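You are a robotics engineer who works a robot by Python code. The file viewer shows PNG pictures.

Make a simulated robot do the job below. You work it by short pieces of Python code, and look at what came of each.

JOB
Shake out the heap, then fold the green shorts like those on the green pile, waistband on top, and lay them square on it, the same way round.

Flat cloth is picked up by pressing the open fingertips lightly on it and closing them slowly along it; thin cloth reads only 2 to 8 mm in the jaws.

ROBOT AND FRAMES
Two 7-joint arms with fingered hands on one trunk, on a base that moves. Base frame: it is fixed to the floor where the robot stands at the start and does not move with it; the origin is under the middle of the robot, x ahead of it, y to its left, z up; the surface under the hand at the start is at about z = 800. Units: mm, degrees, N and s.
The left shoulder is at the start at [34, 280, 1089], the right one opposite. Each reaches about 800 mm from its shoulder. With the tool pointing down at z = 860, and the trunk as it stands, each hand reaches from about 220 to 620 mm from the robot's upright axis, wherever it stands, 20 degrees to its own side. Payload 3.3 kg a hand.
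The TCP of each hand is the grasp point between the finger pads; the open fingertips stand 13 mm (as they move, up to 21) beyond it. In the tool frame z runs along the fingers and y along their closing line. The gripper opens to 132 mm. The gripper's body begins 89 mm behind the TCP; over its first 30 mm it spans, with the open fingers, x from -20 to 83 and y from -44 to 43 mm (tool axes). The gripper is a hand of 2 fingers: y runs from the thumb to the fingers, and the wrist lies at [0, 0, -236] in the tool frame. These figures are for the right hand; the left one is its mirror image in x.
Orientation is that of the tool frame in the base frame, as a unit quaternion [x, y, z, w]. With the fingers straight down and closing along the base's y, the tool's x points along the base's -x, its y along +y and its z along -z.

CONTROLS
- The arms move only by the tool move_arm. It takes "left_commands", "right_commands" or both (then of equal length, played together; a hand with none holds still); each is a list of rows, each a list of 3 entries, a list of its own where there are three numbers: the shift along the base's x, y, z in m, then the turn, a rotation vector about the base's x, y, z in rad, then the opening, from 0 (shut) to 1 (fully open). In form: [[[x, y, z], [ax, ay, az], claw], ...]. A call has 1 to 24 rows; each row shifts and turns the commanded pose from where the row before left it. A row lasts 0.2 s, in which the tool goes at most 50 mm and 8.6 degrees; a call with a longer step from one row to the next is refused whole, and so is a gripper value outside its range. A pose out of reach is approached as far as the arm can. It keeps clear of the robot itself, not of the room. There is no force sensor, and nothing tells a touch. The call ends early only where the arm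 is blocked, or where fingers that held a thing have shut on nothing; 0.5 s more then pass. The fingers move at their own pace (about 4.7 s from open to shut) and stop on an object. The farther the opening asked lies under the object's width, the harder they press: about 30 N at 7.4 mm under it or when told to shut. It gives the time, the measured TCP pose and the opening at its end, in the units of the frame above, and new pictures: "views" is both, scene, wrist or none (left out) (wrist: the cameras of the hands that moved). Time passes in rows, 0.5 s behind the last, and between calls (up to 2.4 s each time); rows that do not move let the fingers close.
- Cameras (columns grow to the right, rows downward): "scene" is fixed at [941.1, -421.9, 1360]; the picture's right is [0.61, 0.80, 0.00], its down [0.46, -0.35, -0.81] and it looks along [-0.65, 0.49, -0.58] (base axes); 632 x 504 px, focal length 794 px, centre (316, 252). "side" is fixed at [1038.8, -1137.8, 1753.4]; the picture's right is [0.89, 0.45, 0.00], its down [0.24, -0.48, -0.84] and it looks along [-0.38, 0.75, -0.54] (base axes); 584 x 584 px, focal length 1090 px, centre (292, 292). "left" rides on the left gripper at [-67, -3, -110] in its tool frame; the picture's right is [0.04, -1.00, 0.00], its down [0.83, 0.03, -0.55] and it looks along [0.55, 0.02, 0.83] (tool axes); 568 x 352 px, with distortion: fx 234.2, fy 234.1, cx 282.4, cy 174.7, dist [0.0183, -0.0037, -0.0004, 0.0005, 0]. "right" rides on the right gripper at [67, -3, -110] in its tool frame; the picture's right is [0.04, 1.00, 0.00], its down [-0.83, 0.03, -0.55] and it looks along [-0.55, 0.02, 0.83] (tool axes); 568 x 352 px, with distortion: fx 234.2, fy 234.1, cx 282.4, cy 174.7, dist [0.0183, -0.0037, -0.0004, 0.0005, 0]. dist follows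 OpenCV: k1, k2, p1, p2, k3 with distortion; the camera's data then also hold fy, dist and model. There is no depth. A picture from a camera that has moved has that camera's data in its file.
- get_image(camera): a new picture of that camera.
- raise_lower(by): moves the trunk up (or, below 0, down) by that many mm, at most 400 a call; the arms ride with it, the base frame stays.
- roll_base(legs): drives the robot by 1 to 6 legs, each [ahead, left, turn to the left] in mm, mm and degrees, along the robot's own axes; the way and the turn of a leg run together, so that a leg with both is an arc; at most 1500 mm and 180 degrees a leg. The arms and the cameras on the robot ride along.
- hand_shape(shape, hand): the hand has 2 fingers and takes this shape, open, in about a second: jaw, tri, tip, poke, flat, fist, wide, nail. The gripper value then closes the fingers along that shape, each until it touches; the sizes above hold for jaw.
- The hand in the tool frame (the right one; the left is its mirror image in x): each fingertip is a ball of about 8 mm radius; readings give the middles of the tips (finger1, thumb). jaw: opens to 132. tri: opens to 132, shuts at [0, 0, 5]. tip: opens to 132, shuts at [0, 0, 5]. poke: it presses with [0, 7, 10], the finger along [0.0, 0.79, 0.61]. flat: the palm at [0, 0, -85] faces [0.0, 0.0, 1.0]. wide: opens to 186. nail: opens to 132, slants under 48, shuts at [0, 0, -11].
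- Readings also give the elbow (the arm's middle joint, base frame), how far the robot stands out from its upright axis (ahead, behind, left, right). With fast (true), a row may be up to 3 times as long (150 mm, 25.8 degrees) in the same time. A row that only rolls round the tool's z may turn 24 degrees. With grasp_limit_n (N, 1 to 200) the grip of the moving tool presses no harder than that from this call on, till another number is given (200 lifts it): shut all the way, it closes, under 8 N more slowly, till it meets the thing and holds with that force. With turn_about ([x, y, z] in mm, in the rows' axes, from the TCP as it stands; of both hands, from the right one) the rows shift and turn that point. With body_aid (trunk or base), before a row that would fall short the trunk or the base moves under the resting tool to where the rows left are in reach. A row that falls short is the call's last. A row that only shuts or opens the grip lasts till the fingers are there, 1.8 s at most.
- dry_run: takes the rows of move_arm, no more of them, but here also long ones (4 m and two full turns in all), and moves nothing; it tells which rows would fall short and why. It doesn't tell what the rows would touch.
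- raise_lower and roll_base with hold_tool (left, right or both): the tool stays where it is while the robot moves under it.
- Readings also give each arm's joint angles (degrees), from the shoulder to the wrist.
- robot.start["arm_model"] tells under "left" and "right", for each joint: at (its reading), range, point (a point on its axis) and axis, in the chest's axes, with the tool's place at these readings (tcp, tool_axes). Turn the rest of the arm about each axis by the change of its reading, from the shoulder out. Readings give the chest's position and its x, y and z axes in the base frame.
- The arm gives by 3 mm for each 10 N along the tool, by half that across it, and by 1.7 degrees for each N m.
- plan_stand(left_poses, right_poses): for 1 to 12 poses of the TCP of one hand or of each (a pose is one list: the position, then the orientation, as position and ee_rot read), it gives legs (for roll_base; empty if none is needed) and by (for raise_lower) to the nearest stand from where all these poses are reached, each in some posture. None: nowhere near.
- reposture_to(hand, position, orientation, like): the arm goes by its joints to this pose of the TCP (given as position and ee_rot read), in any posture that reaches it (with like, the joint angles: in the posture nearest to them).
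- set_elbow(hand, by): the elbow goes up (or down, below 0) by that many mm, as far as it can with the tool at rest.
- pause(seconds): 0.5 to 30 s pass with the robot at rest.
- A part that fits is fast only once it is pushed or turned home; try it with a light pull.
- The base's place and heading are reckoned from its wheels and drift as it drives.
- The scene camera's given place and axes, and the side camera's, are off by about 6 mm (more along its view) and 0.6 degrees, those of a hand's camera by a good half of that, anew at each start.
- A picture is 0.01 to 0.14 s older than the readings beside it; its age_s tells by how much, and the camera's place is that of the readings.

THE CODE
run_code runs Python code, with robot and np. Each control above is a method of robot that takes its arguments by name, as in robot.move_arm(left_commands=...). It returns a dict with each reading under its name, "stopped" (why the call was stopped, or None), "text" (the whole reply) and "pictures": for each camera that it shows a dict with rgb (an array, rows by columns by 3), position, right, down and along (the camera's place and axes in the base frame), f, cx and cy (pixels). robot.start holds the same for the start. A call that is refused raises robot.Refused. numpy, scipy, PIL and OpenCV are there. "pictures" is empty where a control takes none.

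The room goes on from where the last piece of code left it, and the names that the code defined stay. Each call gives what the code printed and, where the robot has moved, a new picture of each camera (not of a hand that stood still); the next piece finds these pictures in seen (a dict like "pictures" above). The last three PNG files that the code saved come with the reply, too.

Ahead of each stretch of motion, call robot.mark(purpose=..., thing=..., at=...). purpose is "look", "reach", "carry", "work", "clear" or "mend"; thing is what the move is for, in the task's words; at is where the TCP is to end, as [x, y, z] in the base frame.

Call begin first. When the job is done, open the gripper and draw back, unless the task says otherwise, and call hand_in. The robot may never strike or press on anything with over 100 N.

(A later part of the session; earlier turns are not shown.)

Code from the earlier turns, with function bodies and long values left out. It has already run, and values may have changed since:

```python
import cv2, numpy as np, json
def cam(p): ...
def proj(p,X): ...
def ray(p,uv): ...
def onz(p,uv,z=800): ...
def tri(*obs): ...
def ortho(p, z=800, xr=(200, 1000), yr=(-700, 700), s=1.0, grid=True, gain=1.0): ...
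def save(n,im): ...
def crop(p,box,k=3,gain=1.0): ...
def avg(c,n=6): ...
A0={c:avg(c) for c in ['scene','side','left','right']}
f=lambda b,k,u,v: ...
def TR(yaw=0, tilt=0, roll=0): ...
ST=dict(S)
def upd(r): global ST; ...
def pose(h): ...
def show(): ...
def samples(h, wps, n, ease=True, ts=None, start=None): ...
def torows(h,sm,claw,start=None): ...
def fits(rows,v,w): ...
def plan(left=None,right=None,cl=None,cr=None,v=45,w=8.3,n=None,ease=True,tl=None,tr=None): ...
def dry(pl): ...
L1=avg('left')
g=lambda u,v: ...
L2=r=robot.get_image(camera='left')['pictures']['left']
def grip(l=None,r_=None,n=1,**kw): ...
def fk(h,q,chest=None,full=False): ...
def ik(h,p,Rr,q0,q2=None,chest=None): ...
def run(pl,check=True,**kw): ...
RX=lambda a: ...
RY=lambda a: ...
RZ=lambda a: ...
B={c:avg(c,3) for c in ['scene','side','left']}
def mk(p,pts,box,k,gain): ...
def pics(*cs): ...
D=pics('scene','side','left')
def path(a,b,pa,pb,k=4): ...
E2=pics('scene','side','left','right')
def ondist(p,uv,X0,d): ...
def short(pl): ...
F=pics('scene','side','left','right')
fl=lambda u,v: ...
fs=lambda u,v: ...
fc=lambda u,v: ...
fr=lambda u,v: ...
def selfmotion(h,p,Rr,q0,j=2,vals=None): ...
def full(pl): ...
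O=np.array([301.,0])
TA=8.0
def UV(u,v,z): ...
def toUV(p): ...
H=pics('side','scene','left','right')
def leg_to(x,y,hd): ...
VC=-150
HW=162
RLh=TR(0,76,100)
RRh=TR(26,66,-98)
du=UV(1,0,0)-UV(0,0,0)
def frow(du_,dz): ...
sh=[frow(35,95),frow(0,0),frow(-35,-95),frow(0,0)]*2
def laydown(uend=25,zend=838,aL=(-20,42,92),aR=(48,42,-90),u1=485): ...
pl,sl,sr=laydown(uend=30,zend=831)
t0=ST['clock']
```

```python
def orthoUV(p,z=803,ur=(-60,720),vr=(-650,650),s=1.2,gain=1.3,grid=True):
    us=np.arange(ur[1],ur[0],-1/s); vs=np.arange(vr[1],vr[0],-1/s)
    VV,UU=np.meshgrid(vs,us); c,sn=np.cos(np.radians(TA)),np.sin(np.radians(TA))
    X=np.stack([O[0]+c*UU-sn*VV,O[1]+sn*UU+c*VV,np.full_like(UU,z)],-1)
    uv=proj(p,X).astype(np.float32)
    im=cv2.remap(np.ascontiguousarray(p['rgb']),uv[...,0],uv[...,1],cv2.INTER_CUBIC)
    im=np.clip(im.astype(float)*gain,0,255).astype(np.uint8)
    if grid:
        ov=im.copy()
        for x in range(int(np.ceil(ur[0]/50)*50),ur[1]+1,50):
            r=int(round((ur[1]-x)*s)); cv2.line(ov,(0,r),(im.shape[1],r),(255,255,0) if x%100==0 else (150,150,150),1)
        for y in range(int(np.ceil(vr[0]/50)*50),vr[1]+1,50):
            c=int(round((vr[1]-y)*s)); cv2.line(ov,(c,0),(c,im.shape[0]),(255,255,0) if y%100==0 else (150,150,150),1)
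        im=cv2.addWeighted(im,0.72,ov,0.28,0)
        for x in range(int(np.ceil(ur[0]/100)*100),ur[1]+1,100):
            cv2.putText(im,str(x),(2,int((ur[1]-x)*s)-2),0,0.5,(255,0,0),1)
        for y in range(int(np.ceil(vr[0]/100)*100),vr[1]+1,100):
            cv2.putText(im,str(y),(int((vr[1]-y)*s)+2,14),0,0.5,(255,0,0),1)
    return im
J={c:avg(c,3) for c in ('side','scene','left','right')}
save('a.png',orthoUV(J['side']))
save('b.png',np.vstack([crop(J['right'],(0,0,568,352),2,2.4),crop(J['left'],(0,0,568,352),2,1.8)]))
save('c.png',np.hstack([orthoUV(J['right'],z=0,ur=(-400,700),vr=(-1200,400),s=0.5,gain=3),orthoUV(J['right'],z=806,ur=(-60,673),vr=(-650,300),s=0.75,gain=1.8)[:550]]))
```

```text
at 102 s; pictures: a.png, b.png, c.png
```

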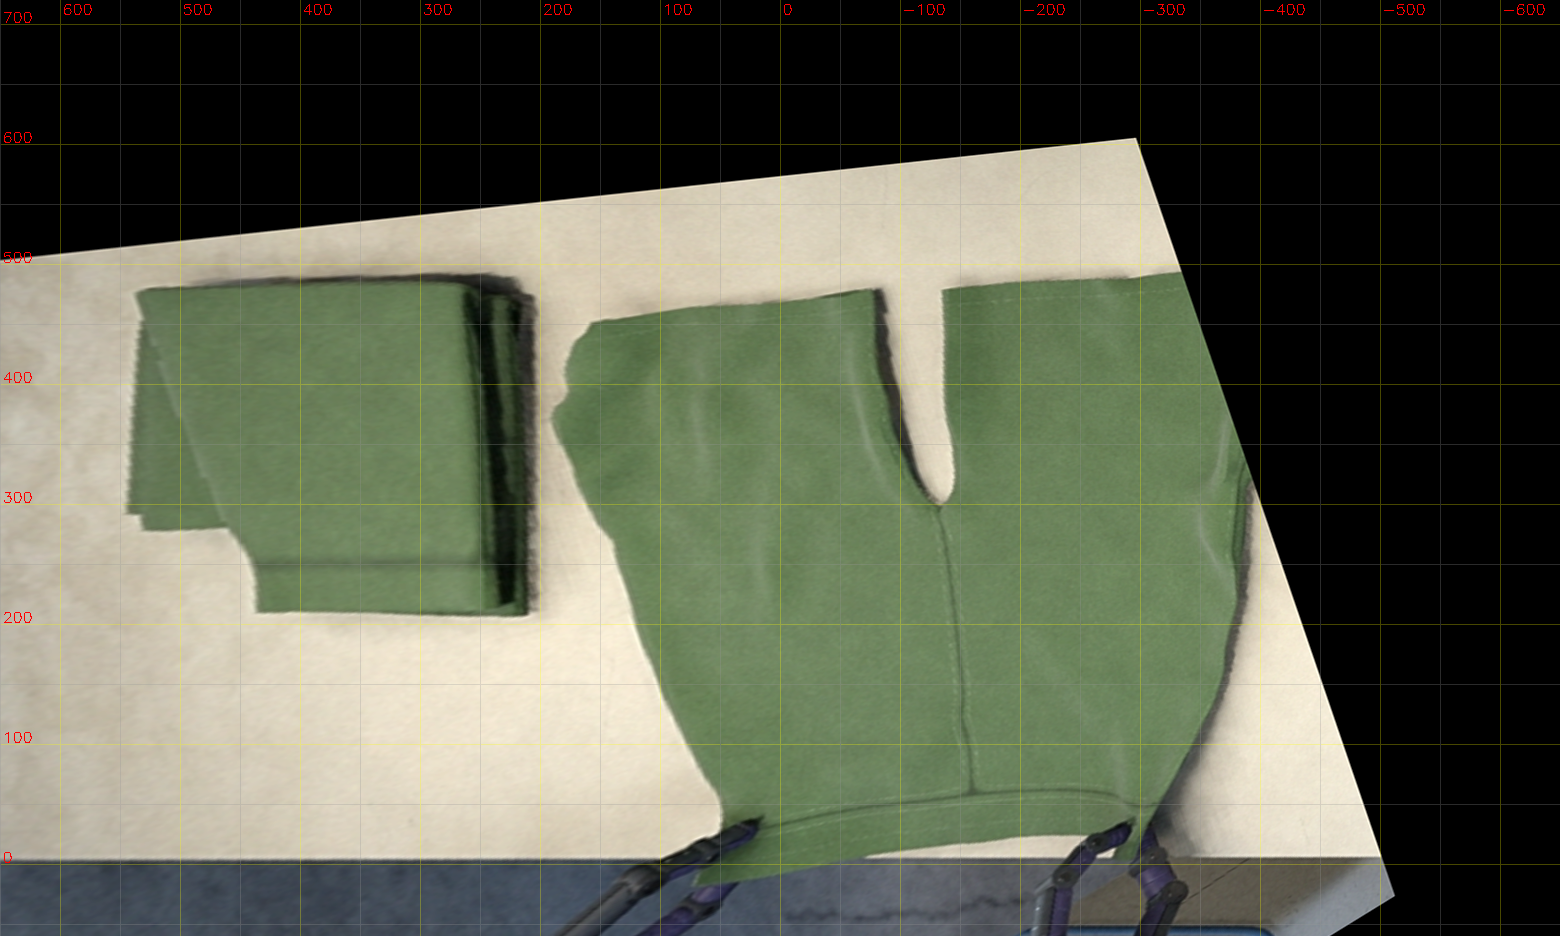

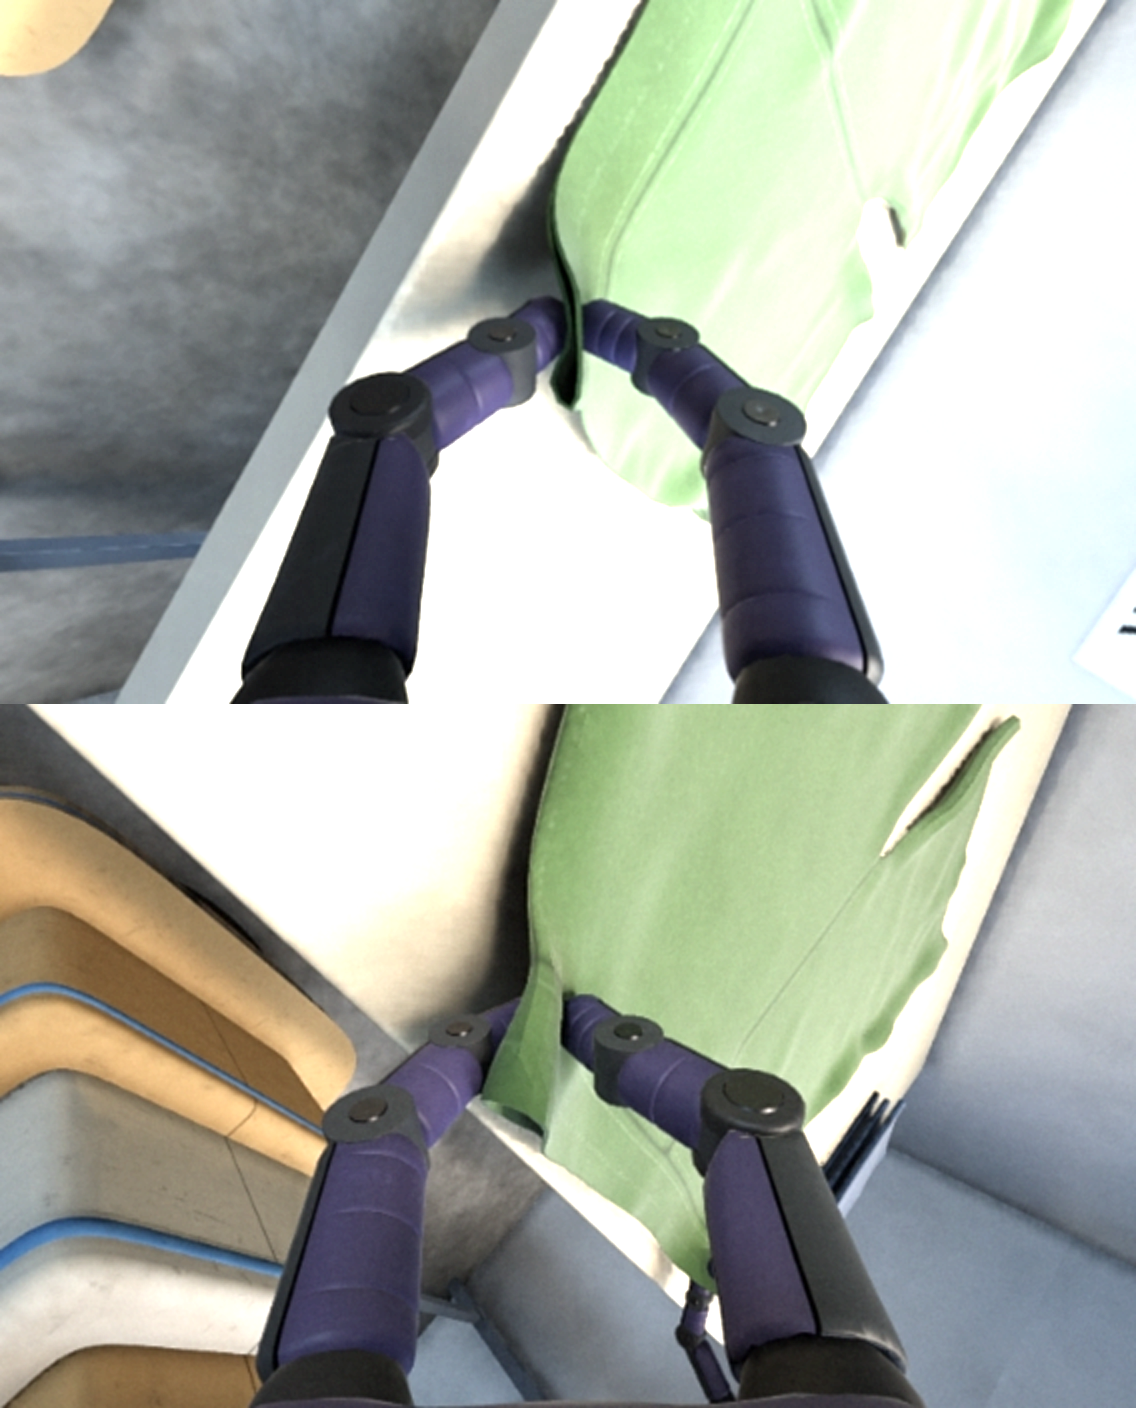

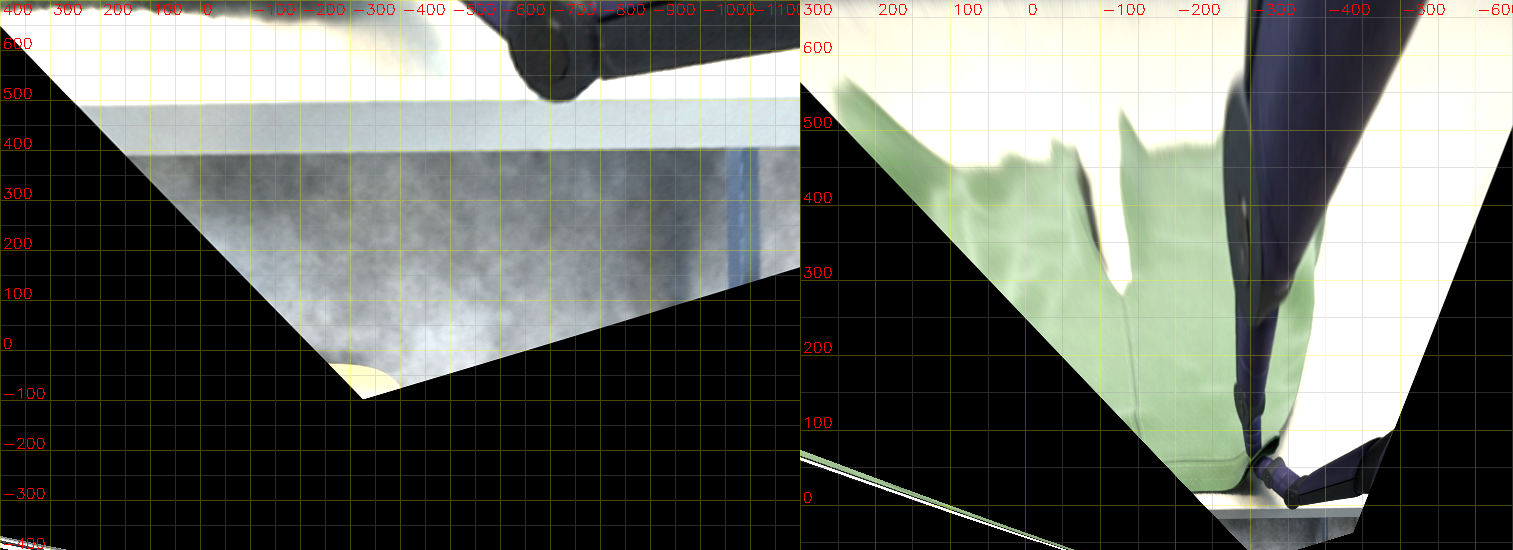

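```python
def virt(p,Rr,stance,dz):
    # pose in the world as it would lie relative to the robot at `stance` (u,v,heading rel. table), trunk moved by dz -> same relative pose now
    b=UV(stance[0],stance[1],0); hd=stance[2]+TA
    bx,by,bh=ST['robot x, y, heading']; Q=RZ(bh-hd)
    return Q.apply(np.array(p)-b)+np.array([bx,by,-dz]), Q*Rr
def ps(stance,dz,left=(),right=()):
    kw={}
    if left: kw['left_poses']=[list(map(float,v[0]))+list(map(float,v[1].as_quat())) for v in (virt(p,Rr,stance,dz) for p,Rr in left)]
    if right: kw['right_poses']=[list(map(float,v[0]))+list(map(float,v[1].as_quat())) for v in (virt(p,Rr,stance,dz) for p,Rr in right)]
    r=robot.plan_stand(**kw); return r.get('legs'),r.get('by')
def ikv(h,p,Rr,stance,dz,q0,q2=None): return ik(h,*virt(p,Rr,stance,dz),np.array(q0,float),q2)
print(tri((J['scene'],(117,205)),(J['side'],(47,319))))
HR=UV(470,-385,812)
for st in [(-190,-150,-35),(-190,-200,-35),(-180,-150,-40),(-170,-200,-30),(-170,-250,-25)]:
  for dz in (-150,):
    print(st,dz,'L',[ (yw,t,ps(st,dz,left=[(HR,TR(TA+yw,t))]),ikv('left',HR,TR(TA+yw,t),st,dz,[100,0,-100,50,-20,10,-110],5)) for yw,t in ((-20,40),(-20,50))],'\n   R',ps(st,dz,right=[pose('right')]),ikv('right',*pose('right'),st,dz,ST['right_joint angles']))
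```

```text
(array([ 107.5, -102.9,  833.9]), [13.9, 13.9])
(-190, -150, -35) -150 L [(-20, 40, ([[150.0, 0.0, 0.0]], 0.0), (array([  74.,   -3.,  -69.,   21.,  -36.,  -42., -172.]), 1.1)), (-20, 50, ([[75.0, -75.0, 0.0]], 0.0), (array([  69.,    5.,  -79.,   43.,  -28.,  -50., -164.]), 0.0))] 
   R ([], 0.0) (array([  83.,   29., -109.,  131.,  -32.,  -31.,   95.]), 0.0)
(-190, -200, -35) -150 L [(-20, 40, ([[75.0, 0.0, 0.0]], 0.0), (array([  90.,    5., -124.,   50.,  -46.,  -16., -114.]), 0.0)), (-20, 50, ([[75.0, 0.0, 0.0]], 0.0), (array([  91.,    5., -133.,   60.,  -41.,  -29., -104.]), 0.0))] 
   R ([], 0.0) (array([  75.,   19., -100.,  131.,  -44.,  -40.,  104.]), 0.0)
(-180, -150, -40) -150 L [(-20, 40, ([[75.0, 0.0, 0.0]], 0.0), (array([  85.,    5., -111.,   42.,  -51.,  -23., -121.]), 0.0)), (-20, 50, ([[75.0, 0.0, 0.0]], 0.0), (array([  88.,    5., -125.,   55.,  -46.,  -31., -106.]), 0.0))] 
   R ([], 0.0) (array([  82.,   26., -107.,  128.,  -33.,  -28.,   93.]), 0.0)
(-170, -200, -30) -150 L [(-20, 40, ([[75.0, -75.0, 0.0]], 0.0), (array([  70.,    4.,  -70.,   44.,  -44.,  -49., -163.]), 0.0)), (-20, 50, ([[75.0, 0.0, 0.0]], 0.0), (array([  80.,    5., -107.,   55.,  -41.,  -41., -129.]), 0.0))] 
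   R ([], 0.0) (array([  73.,   23., -100.,  139.,  -49.,  -48.,  111.]), 0.0)
(-170, -250, -25) -150 L [(-20, 40, ([[75.0, 0.0, 0.0]], 0.0), (array([  80.,    5.,  -95.,   49.,  -49.,  -33., -141.]), 0.0)), (-20, 50, ([[75.0, 0.0, 0.0]], 0.0), (array([  86.,    5., -118.,   62.,  -39.,  -36., -121.]), 0.0))] 
   R ([], 100.0) (array([  77.,    5., -104.,  139.,  -67.,  -58.,  145.]), 0.0)
at 102 s; pictures: scene, side
```

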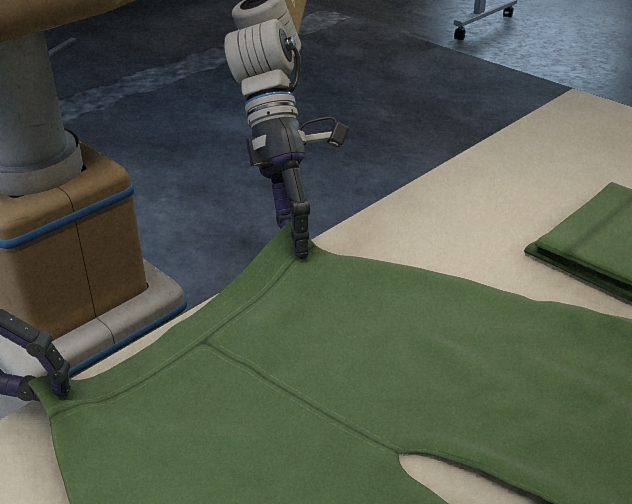

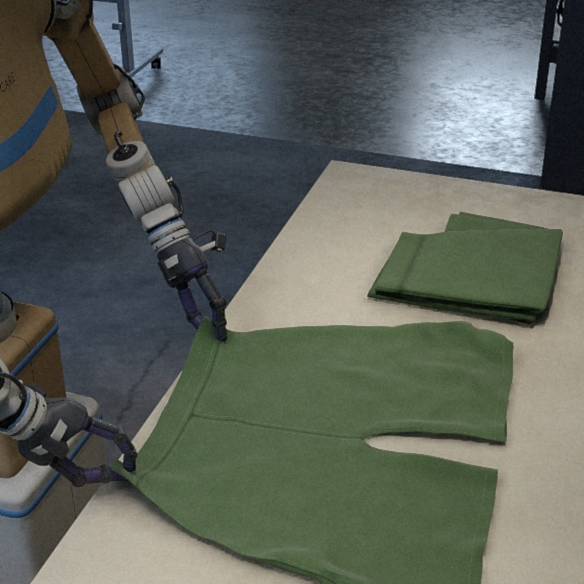

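```python
def RB_(x,y,z):
    bx,by,bh=ST['robot x, y, heading']; return RZ(bh).apply([x,y,z])+np.array([bx,by,0])
def toRB(p):
    bx,by,bh=ST['robot x, y, heading']; return RZ(-bh).apply(np.array(p)-[bx,by,0]).round(1)
p0,R0=pose('left')
out=[(p0+[0,0,6]-8*du,R0),(p0+[0,0,12]-42*du+12*(UV(0,1,0)-UV(0,0,0)),R0),(UV(-12,50,900),TR(-18,40,85)),(UV(90,110,1040),TR(0,42,45)),(RB_(520,270,1120),TR(8.3+15,42,0))]
pl=plan(left=out,cl=0.28,v=45,w=8.3,tl=[0.06,0.18,0.33,0.65,1.0])
print(len(pl['left_commands']),full(pl))
st=(-170,-130,-45)
for dz in (-150,-190):
    print(dz,ps(st,dz,left=[(HR,TR(TA-25,45))]),ikv('left',HR,TR(TA-25,45),st,dz,[100,0,-100,50,-20,10,-110],5),ps(st,dz,right=[pose('right')]),ps(st,dz,right=[(UV(28,-275,905),TR(TA+20,25,-35))]))
    en=(-215,250,-30)
    print('  end',ps(en,dz,right=[(UV(22,12,835),TR(TA-45,18,90))]),ps(en,dz,left=[(UV(430,140,825),RX(-25)*TR(TA-5,40))]))
```

```text
17 left hand would fall short: row 8, 9, 10, 11 (row 8: joint 4 at its end (1 is at the shoulder); short by 41.0 mm and 6.0 degrees; another posture of the arm reaches the last pose; with body_aid the robot looks for a place from which the rows are in reach)
-150 ([[75.0, 0.0, 0.0]], 0.0) (array([  97.,    5., -145.,   64.,  -40.,  -18.,  -91.]), 0.0) ([], 0.0) ([], 0.0)
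  end ([], 0.0) ([], -100.0)
-190 ([[75.0, 0.0, 0.0]], 0.0) (array([ 104.,    5., -146.,   70.,  -41.,  -15.,  -88.]), 0.0) ([], 0.0) ([], 0.0)
  end ([], 0.0) ([], 0.0)
at 102 s; pictures: scene, side
```

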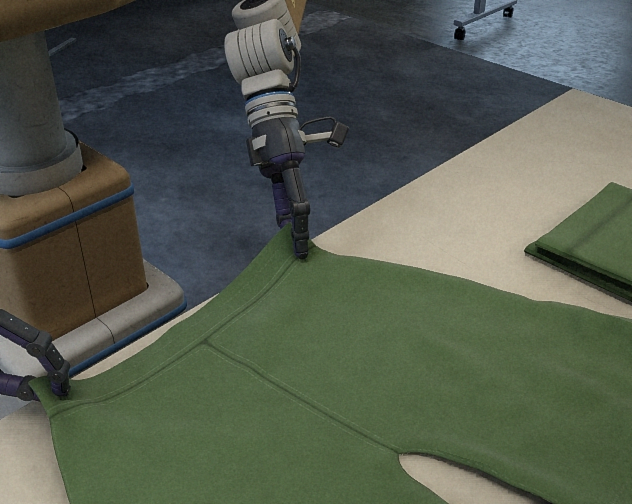

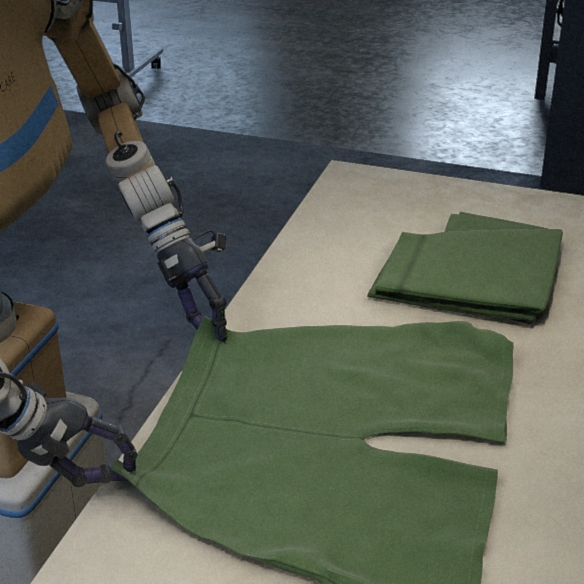

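```python
dv=UV(0,1,0)-UV(0,0,0)
out=[(p0+[0,0,6]-8*du,R0),(p0+[0,0,12]-40*du+12*dv,R0),(UV(5,60,885),TR(-16,38,86)),(UV(140,105,960),TR(2,38,48)),(RB_(530,270,1110),TR(8.3+15,42,0))]
pl=plan(left=out,cl=0.28,v=45,w=8.3,tl=[0.06,0.18,0.33,0.65,1.0])
print(len(pl['left_commands']),full(pl))
for yw,t in ((-25,45),(-25,35),(-10,45)):
    vp=virt(HR,TR(TA+yw,t),st,-180)
    rows=pl['left_commands']+torows('left',samples('left',[vp],6,False,start=out[-1]),0.28,start=out[-1])
    print(yw,t,full({'left_commands':rows}))
```

```text
15 every row is in reach
-25 45 every row is in reach
-25 35 every row is in reach
-10 45 every row is in reach
at 102 s; pictures: scene, side
```

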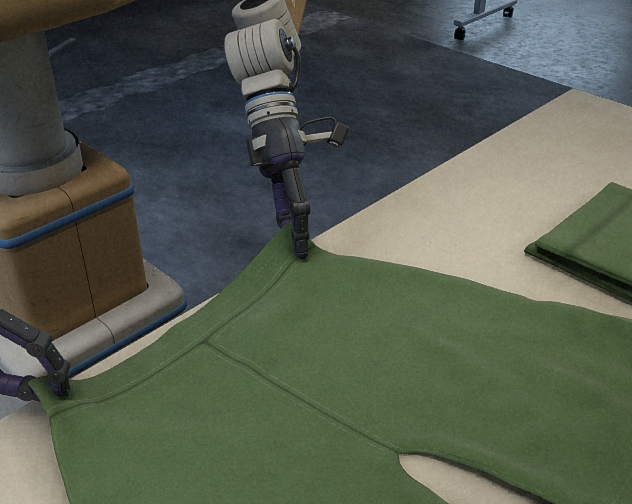

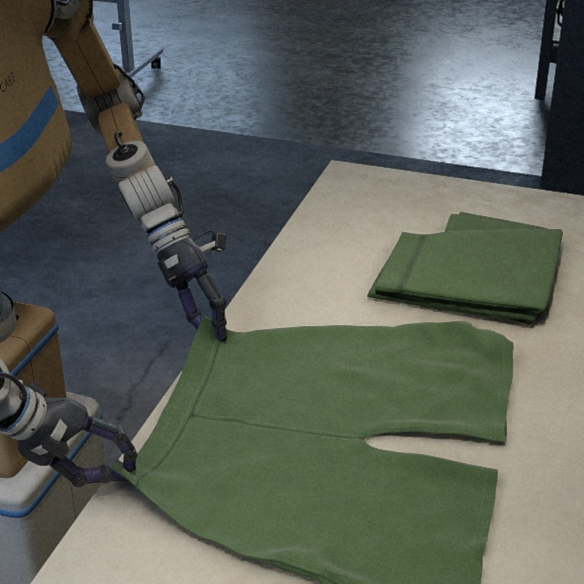

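```python
robot.mark(purpose='clear',thing='left waist corner of the green shorts',at=out[-1][0].tolist())
pre=[[[0,0,0.001],[0,0,0],0.2]]*4
st0=(p0+[0,0,4],R0)
rows=pre+torows('left',samples('left',out,16,True,[0.08,0.22,0.37,0.67,1.0],start=st0),[0.2]*4+[0.3]*12,start=st0)
print(fits(rows,50,8.6))
r=run({'left_commands':rows}); show()
```

```text
True
left [ 520.9  158.9 1110.2] z [ 0.61  0.26 -0.75] y [-0.39  0.92  0.  ] w 39.8 tips [[0.6, 28.0, 4.8], [-0.2, -28.4, 5.0]] q [108.6, 30.4, -103.3, 105.9, -81.7, -27.8, -90.5] elb [247.0, 256.0, 1378.0]
right [ 373.3 -304.6  831.5] z [ 0.44  0.5  -0.74] y [0.5  0.55 0.67] w 0.0 tips [[0.0, 8.8, 6.2], [-0.8, -5.7, 6.2]] q [53.7, 49.6, -122.7, 117.0, 19.4, -39.0, 61.5] elb [278.0, -639.0, 1165.0]
clock 106.4 stopped None base [34.2, -184.6, 8.3] chest [37.9, -182.6, 1300.1]
at 106 s; pictures: scene, left, side
```

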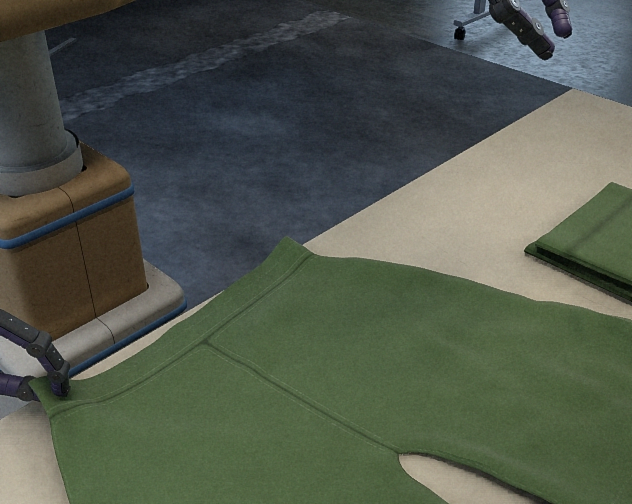

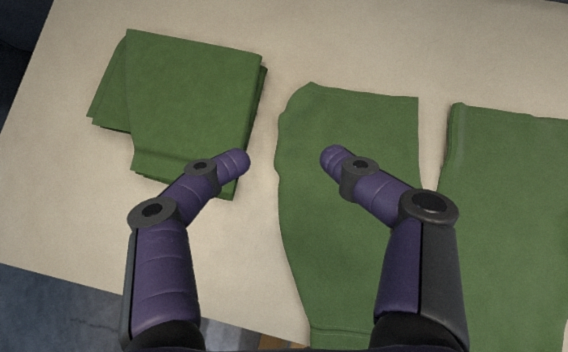

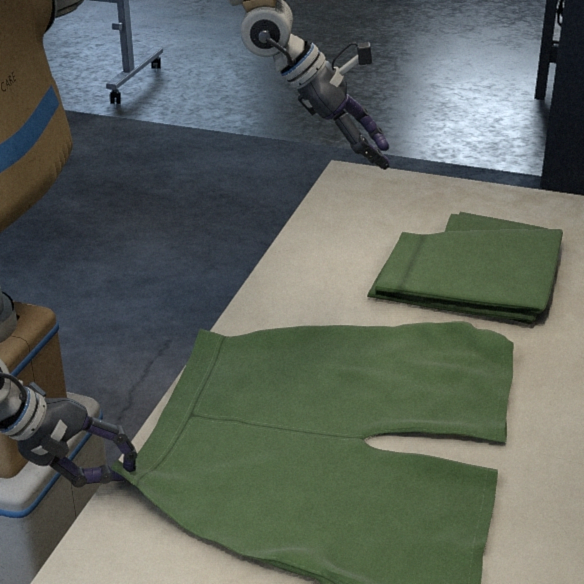

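```python
K={c:avg(c,4) for c in ('side','scene','left')}
save('a.png',orthoUV(K['left'],z=806,ur=(-60,640),vr=(-450,720),gain=1.6,s=1.3))
save('b.png',orthoUV(K['left'],z=821,ur=(150,550),vr=(150,600),gain=1.9,s=2.5))
save('c.png',np.hstack([crop(K['left'],(255,60,385,240),5,2.0),crop(K['side'],(400,300,540,480),5,1.8)]))
```

```text
at 106 s; pictures: a.png, b.png, c.png
```

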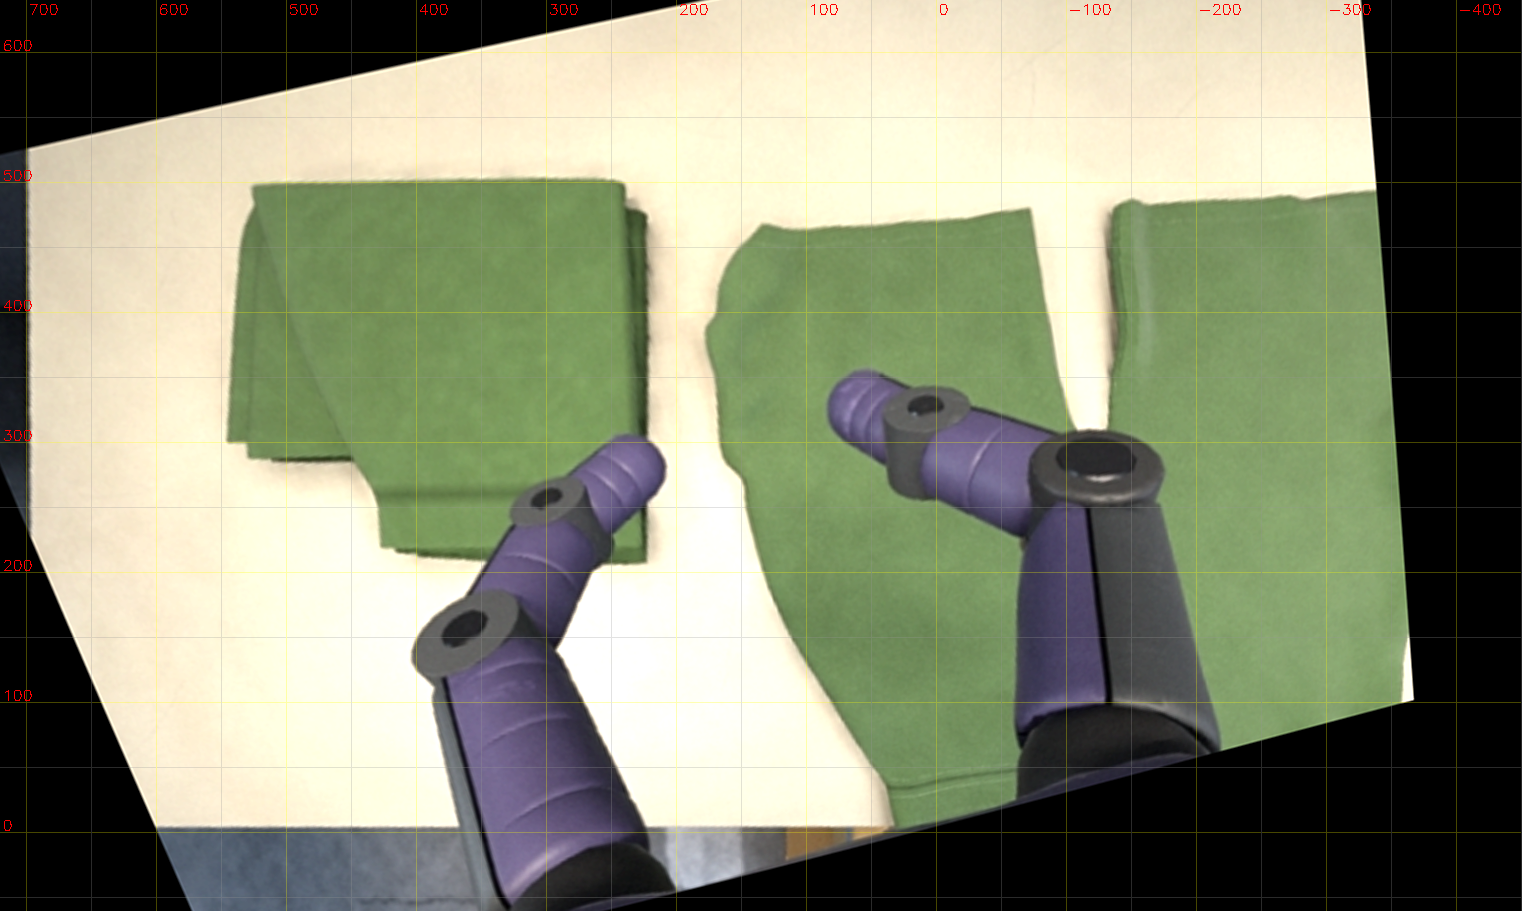

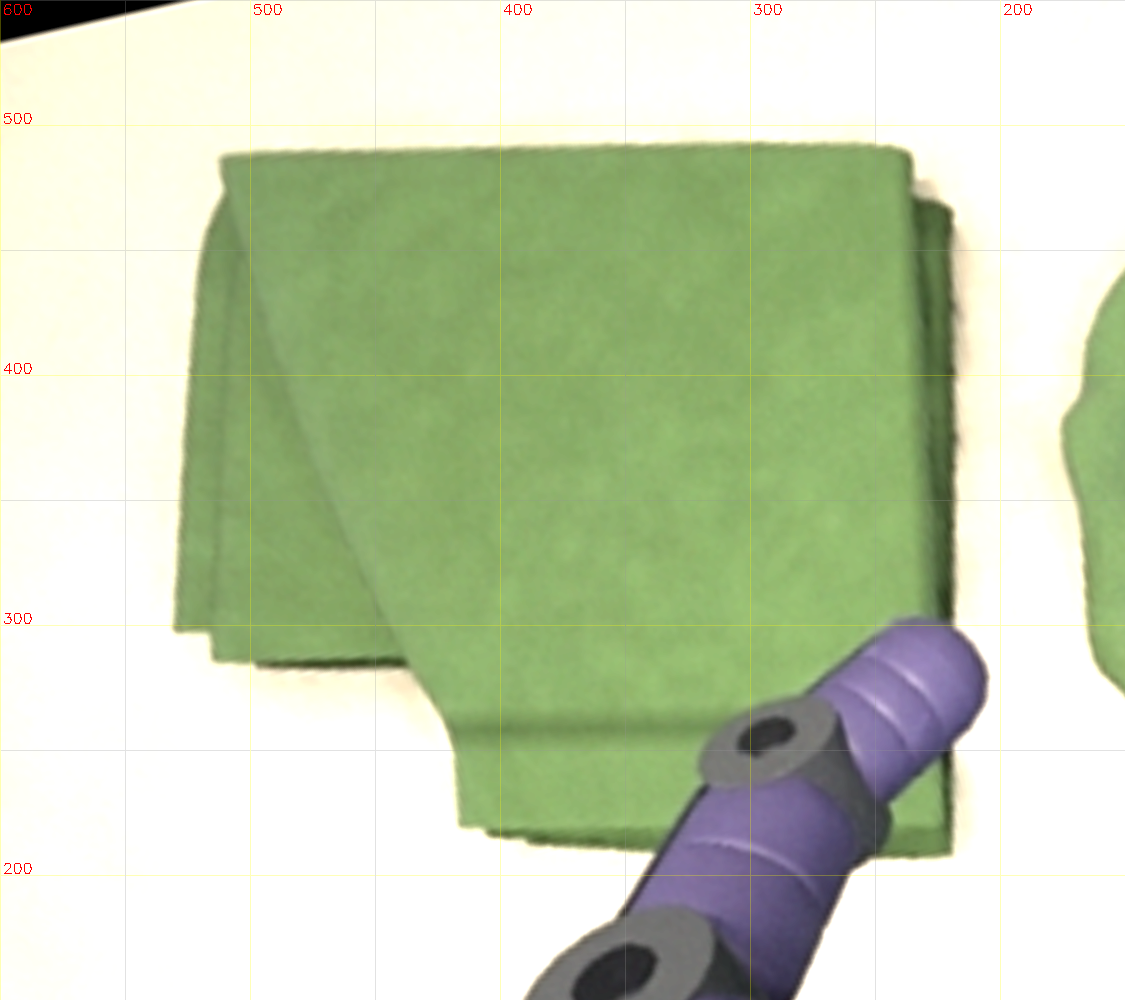

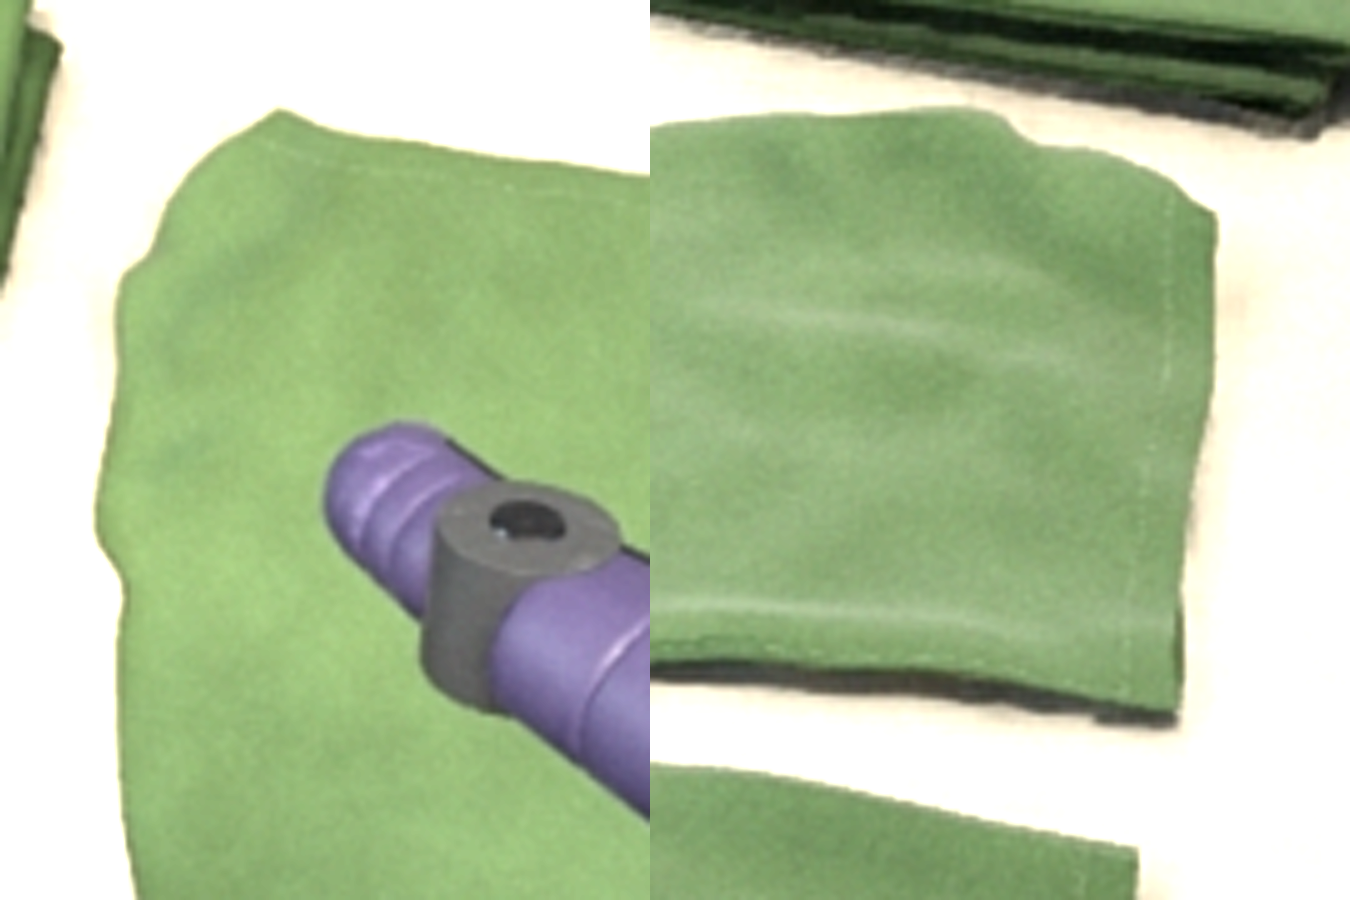

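```python
a=crop(B['scene'],(270,250,420,400),4,2.6); b=crop(E2['scene'],(320,270,470,420),4,2.6); c=crop(F['scene'],(420,300,570,450),4,2.6)
d=crop(H['side'],(380,110,500,260),4,2.6); e=crop(D['side'],(250,270,370,420),4,2.6); g_=crop(J['right'],(460,0,568,100),6,2.0); h=crop(D['scene'],(310,260,430,410),4,2.6)[:, :192]
save('a.png',np.vstack([np.hstack([a,b,c]),np.hstack([d,e,g_,h])]))
gK=lambda u,v:f((255,60),5,u,v); gS=lambda u,v:f((400,300),5,u-650,v)
for n,a_,b_ in [('outer',(278,110),(1215,213)),('bump',(125,272),(1015,135))]:
    X,e=tri((K['left'],gK(*a_)),(K['side'],gS(*b_))); print(n,toUV(X),X[2],e)
X,e=tri((K['left'],(417.5,97.5)),(K['side'],gS(1178,708))); print('inner',toUV(X),X[2],e)
```

```text
outer [455.5 132.2] 821.9 [2.3, 2.3]
bump [387.9 175.9] 806.2 [1.4, 1.4]
inner [480.1 -74. ] 802.2 [1.1, 1.1]
at 106 s; pictures: a.png
```

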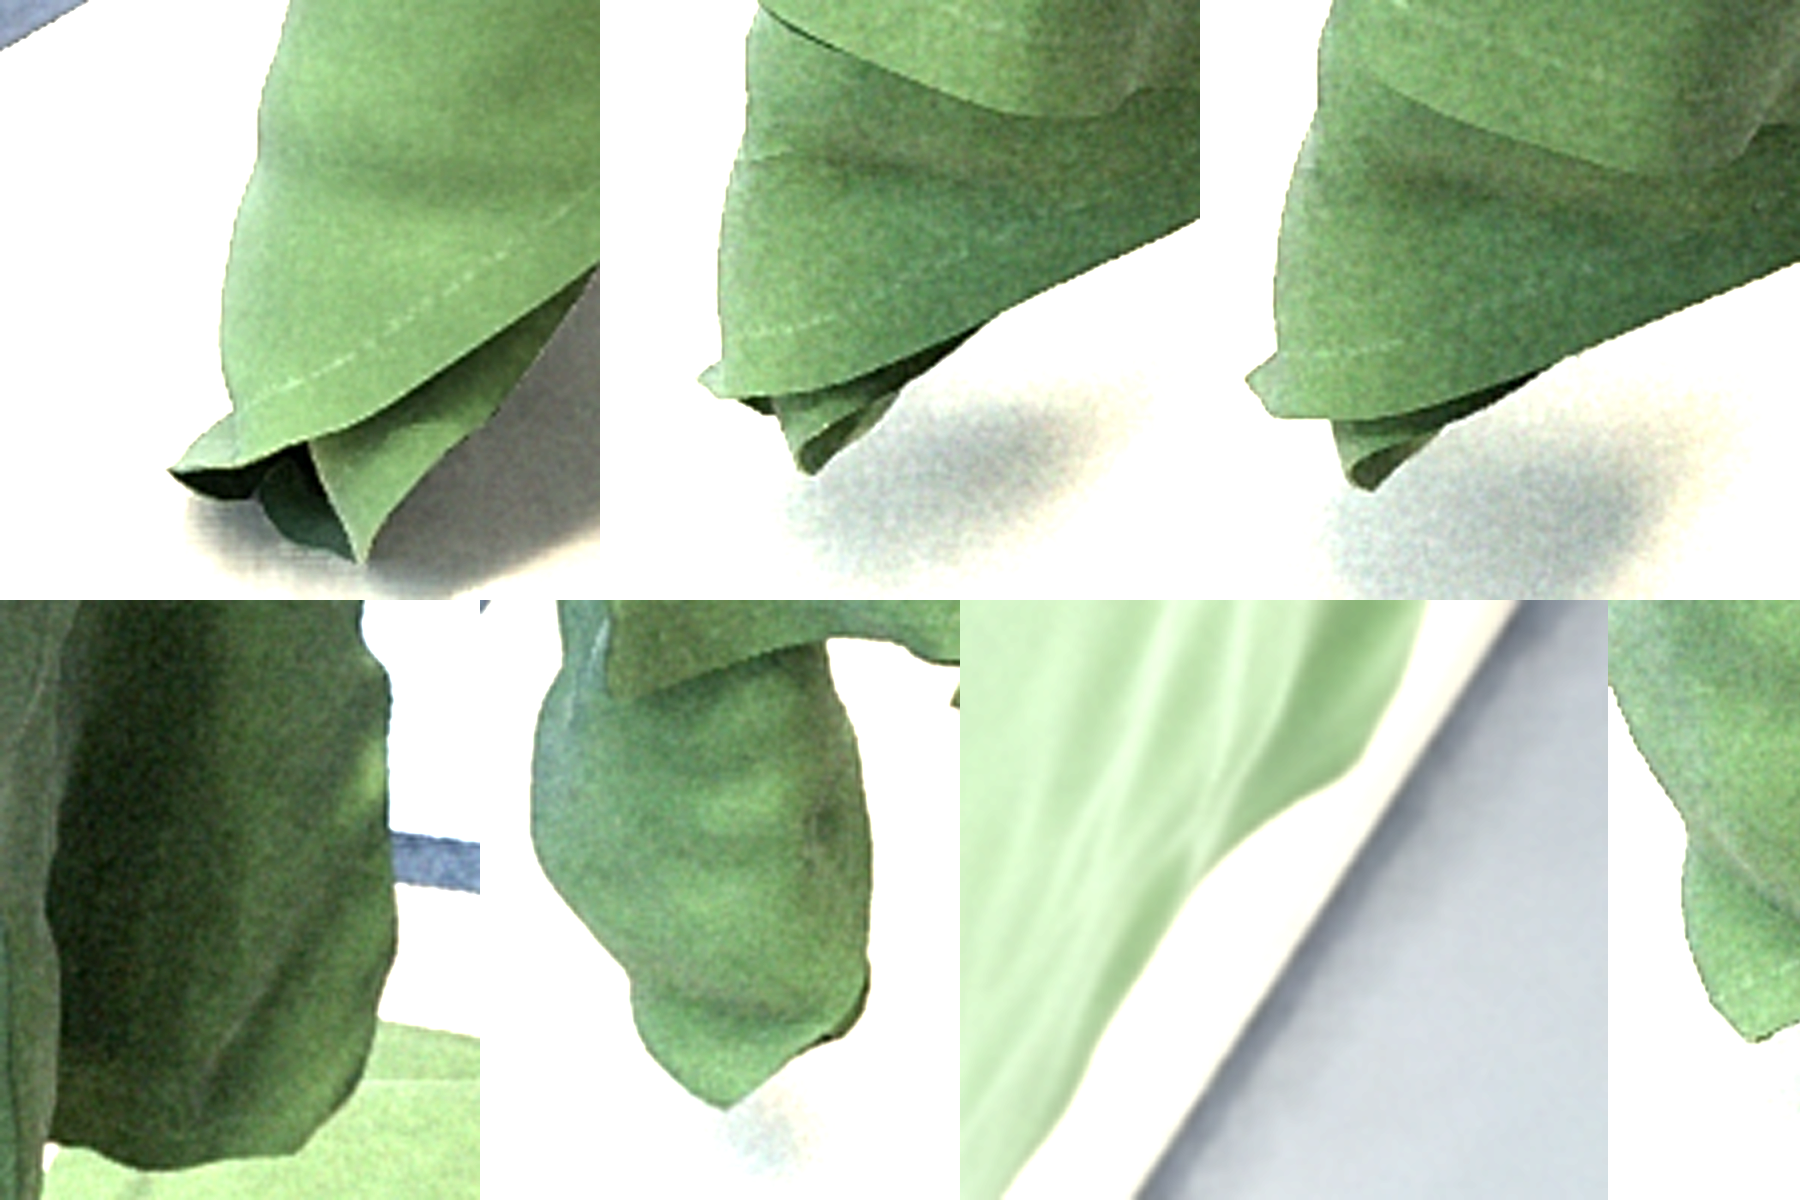

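```python
def wire(p,gain=2.2,k=2):
    im=crop(p,(0,0,568,352),k,gain).copy()
    for (x,y,col) in [(-30,-780,(255,0,0)),(40,-680,(255,255,0))]:
        zs=np.arange(0,1500,25); uv=proj(p,np.stack([np.full_like(zs,x),np.full_like(zs,y),zs],-1))
        for (u,v),z in zip(uv,zs):
            if abs(u)<2000 and abs(v)<2000: cv2.circle(im,(int(u*k),int(v*k)),4 if z%500==0 else 1,col,-1)
    return im
save('a.png',np.vstack([np.hstack([wire(L1),wire(L2)]),np.hstack([wire(D['left']),wire(A0['left'])])]))
```

```text
at 106 s; pictures: none, as the robot has not moved
```

View /workdir/runs/start0/a.png

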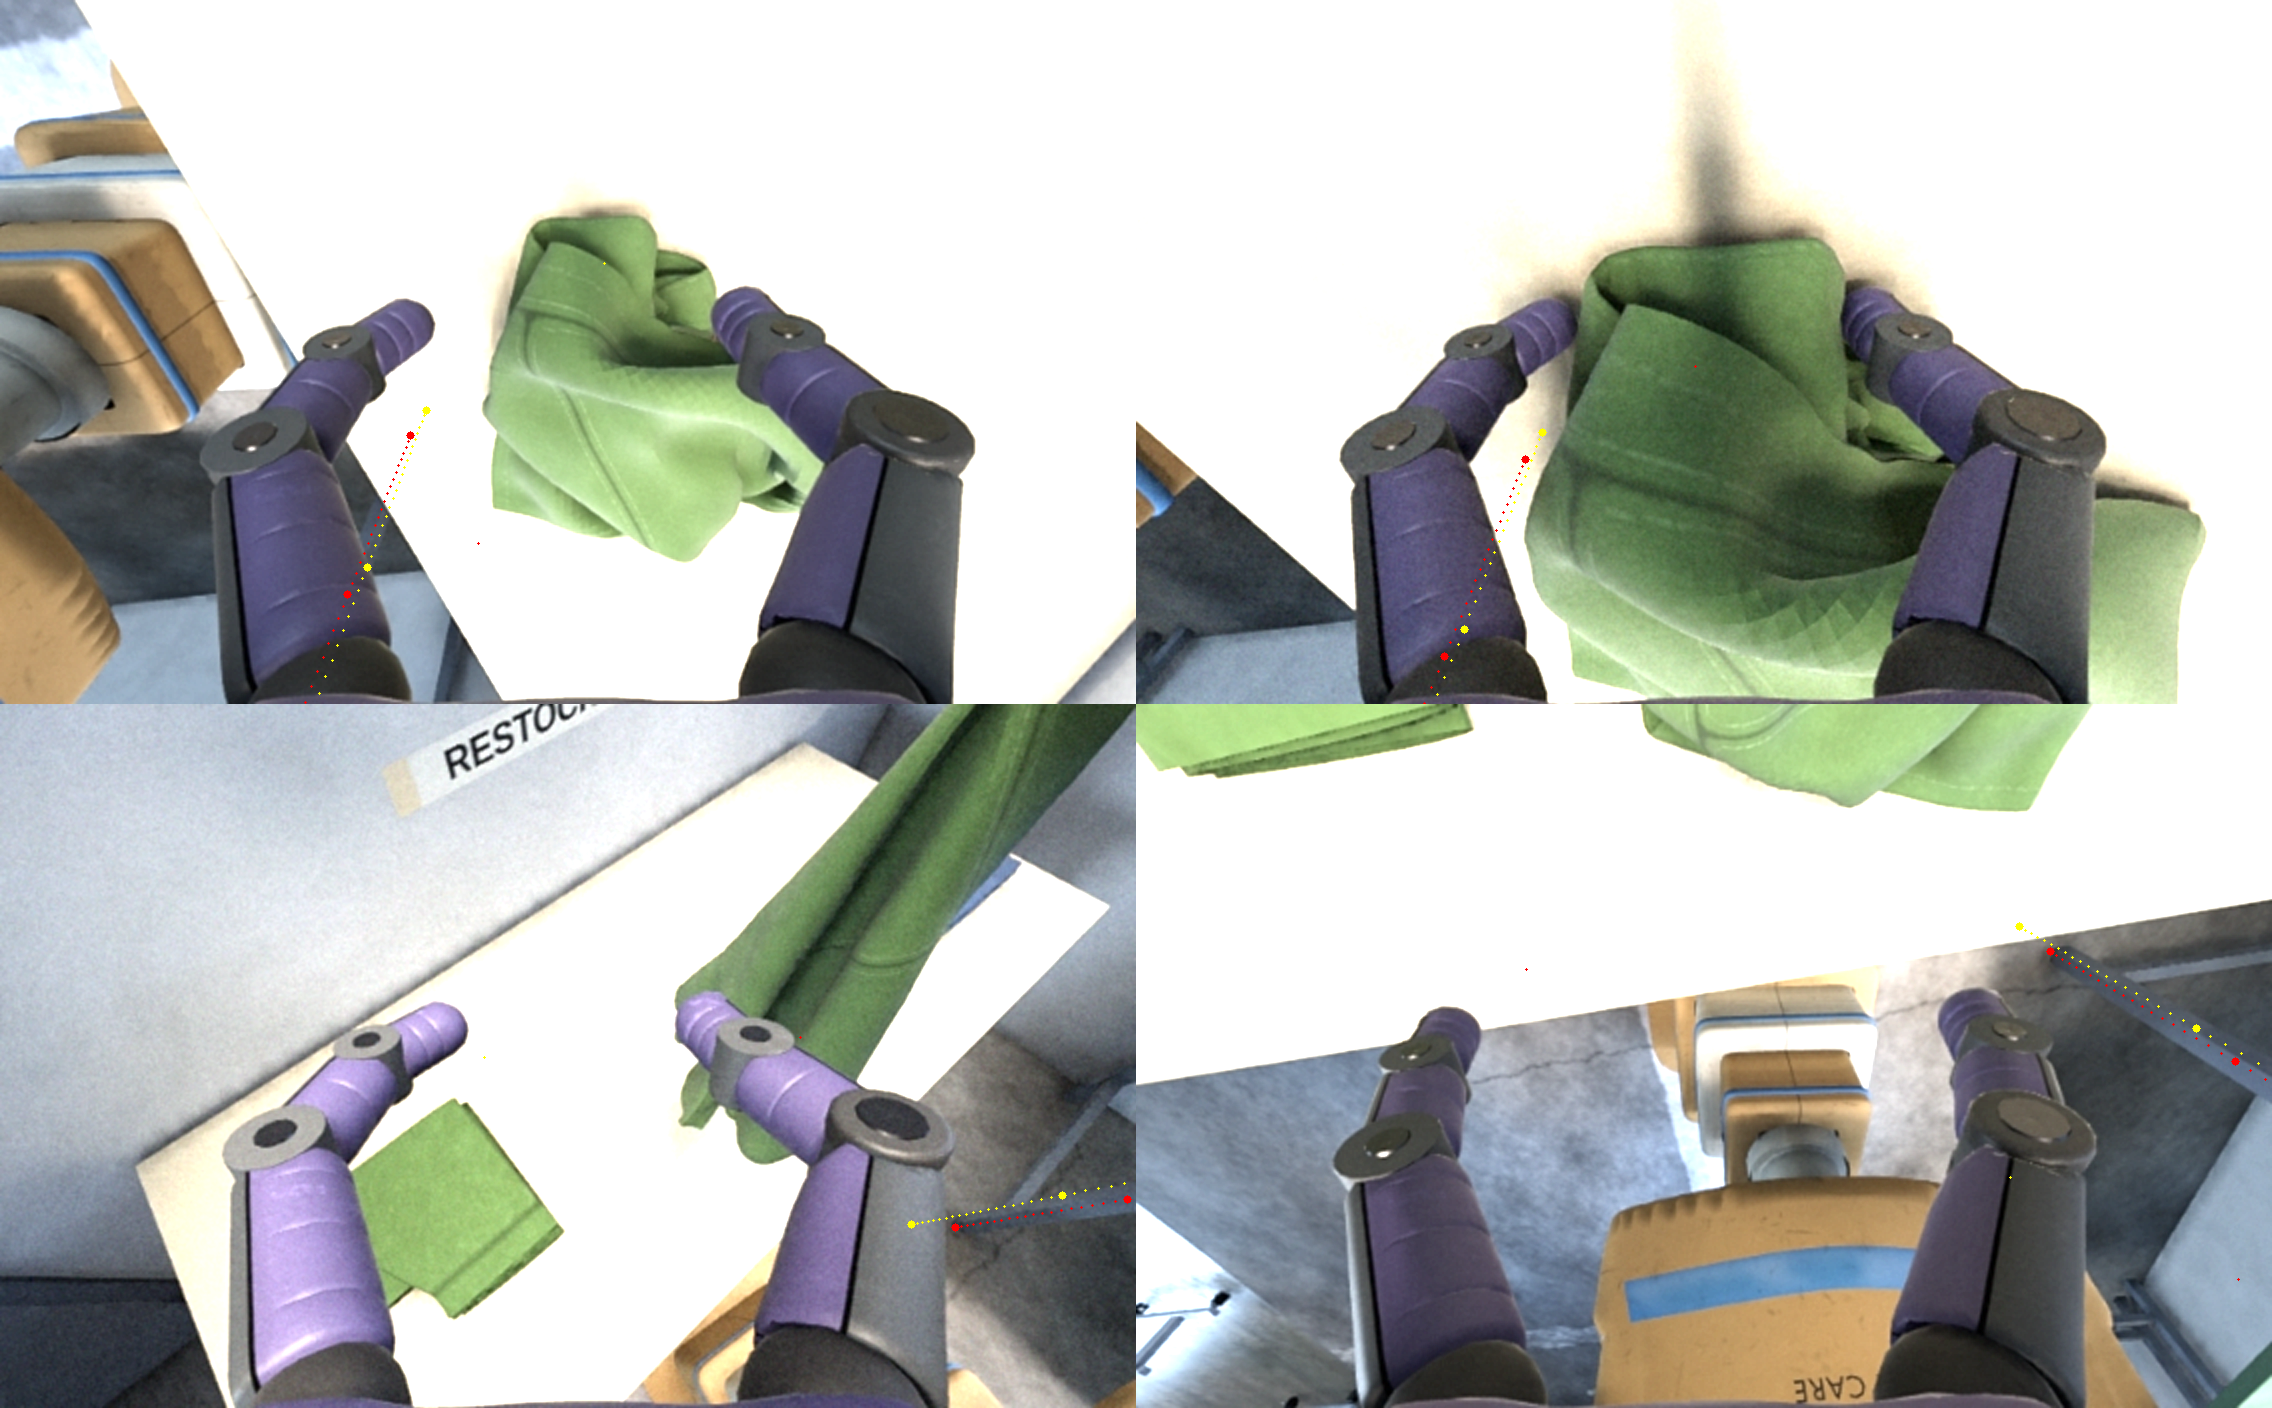

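```python
st=(-172,-128,-45)
b=UV(st[0],st[1],0); lg=leg_to(b[0],b[1],TA+st[2]); print(lg)
pR0=pose('right')[0].copy()
robot.mark(purpose='reach',thing='far hem corner of the green shorts',at=HR.tolist())
r=upd(robot.roll_base(legs=[lg],hold_tool='right')); show(); print(r['text'][:200]); print([l for l in r['text'].split('\n') if 'short' in l or 'reach' in l or 'bump' in l])
print(pose('right')[0]-pR0,toUV(pose('left')[0]),toUV(ST['robot x, y, heading']))
```

```text
[105.0, 62.8, -45.3]
left [ 729.8 -262.8 1109.2] z [ 0.61 -0.26 -0.75] y [ 0.39  0.92 -0.  ] w 39.8 tips [[0.6, 28.0, 4.8], [-0.2, -28.4, 5.0]] q [108.5, 30.5, -103.2, 106.3, -81.9, -28.0, -90.1] elb [609.0, 1.0, 1377.0]
right [ 369.4 -308.5  831.9] z [ 0.45  0.49 -0.74] y [0.5  0.55 0.67] w 0.0 tips [[0.0, 8.8, 6.2], [-0.8, -5.7, 6.2]] q [66.1, 20.6, -122.5, 101.4, -8.9, -17.1, 63.8] elb [138.0, -602.0, 1171.0]
clock 113.6 stopped None base [140.1, -147.3, -37.8] chest [149.5, -154.1, 1299.9]
clock: 113.6
left_position: [729.8, -262.8, 1109.2]
left_ee_rot: [0.184, 0.917, -0.07, 0.348]
left_width: 39.8
left_shape: jaw
left_fingertips: [[0.6, 28.0, 4.8], [-0.2, -28.4, 5.0]]
left_joint angles
[]
[-3.9 -3.9  0.4] [ 388.1 -319.9] [-179.8 -123.5]
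at 114 s; pictures: scene, right, left, side
```

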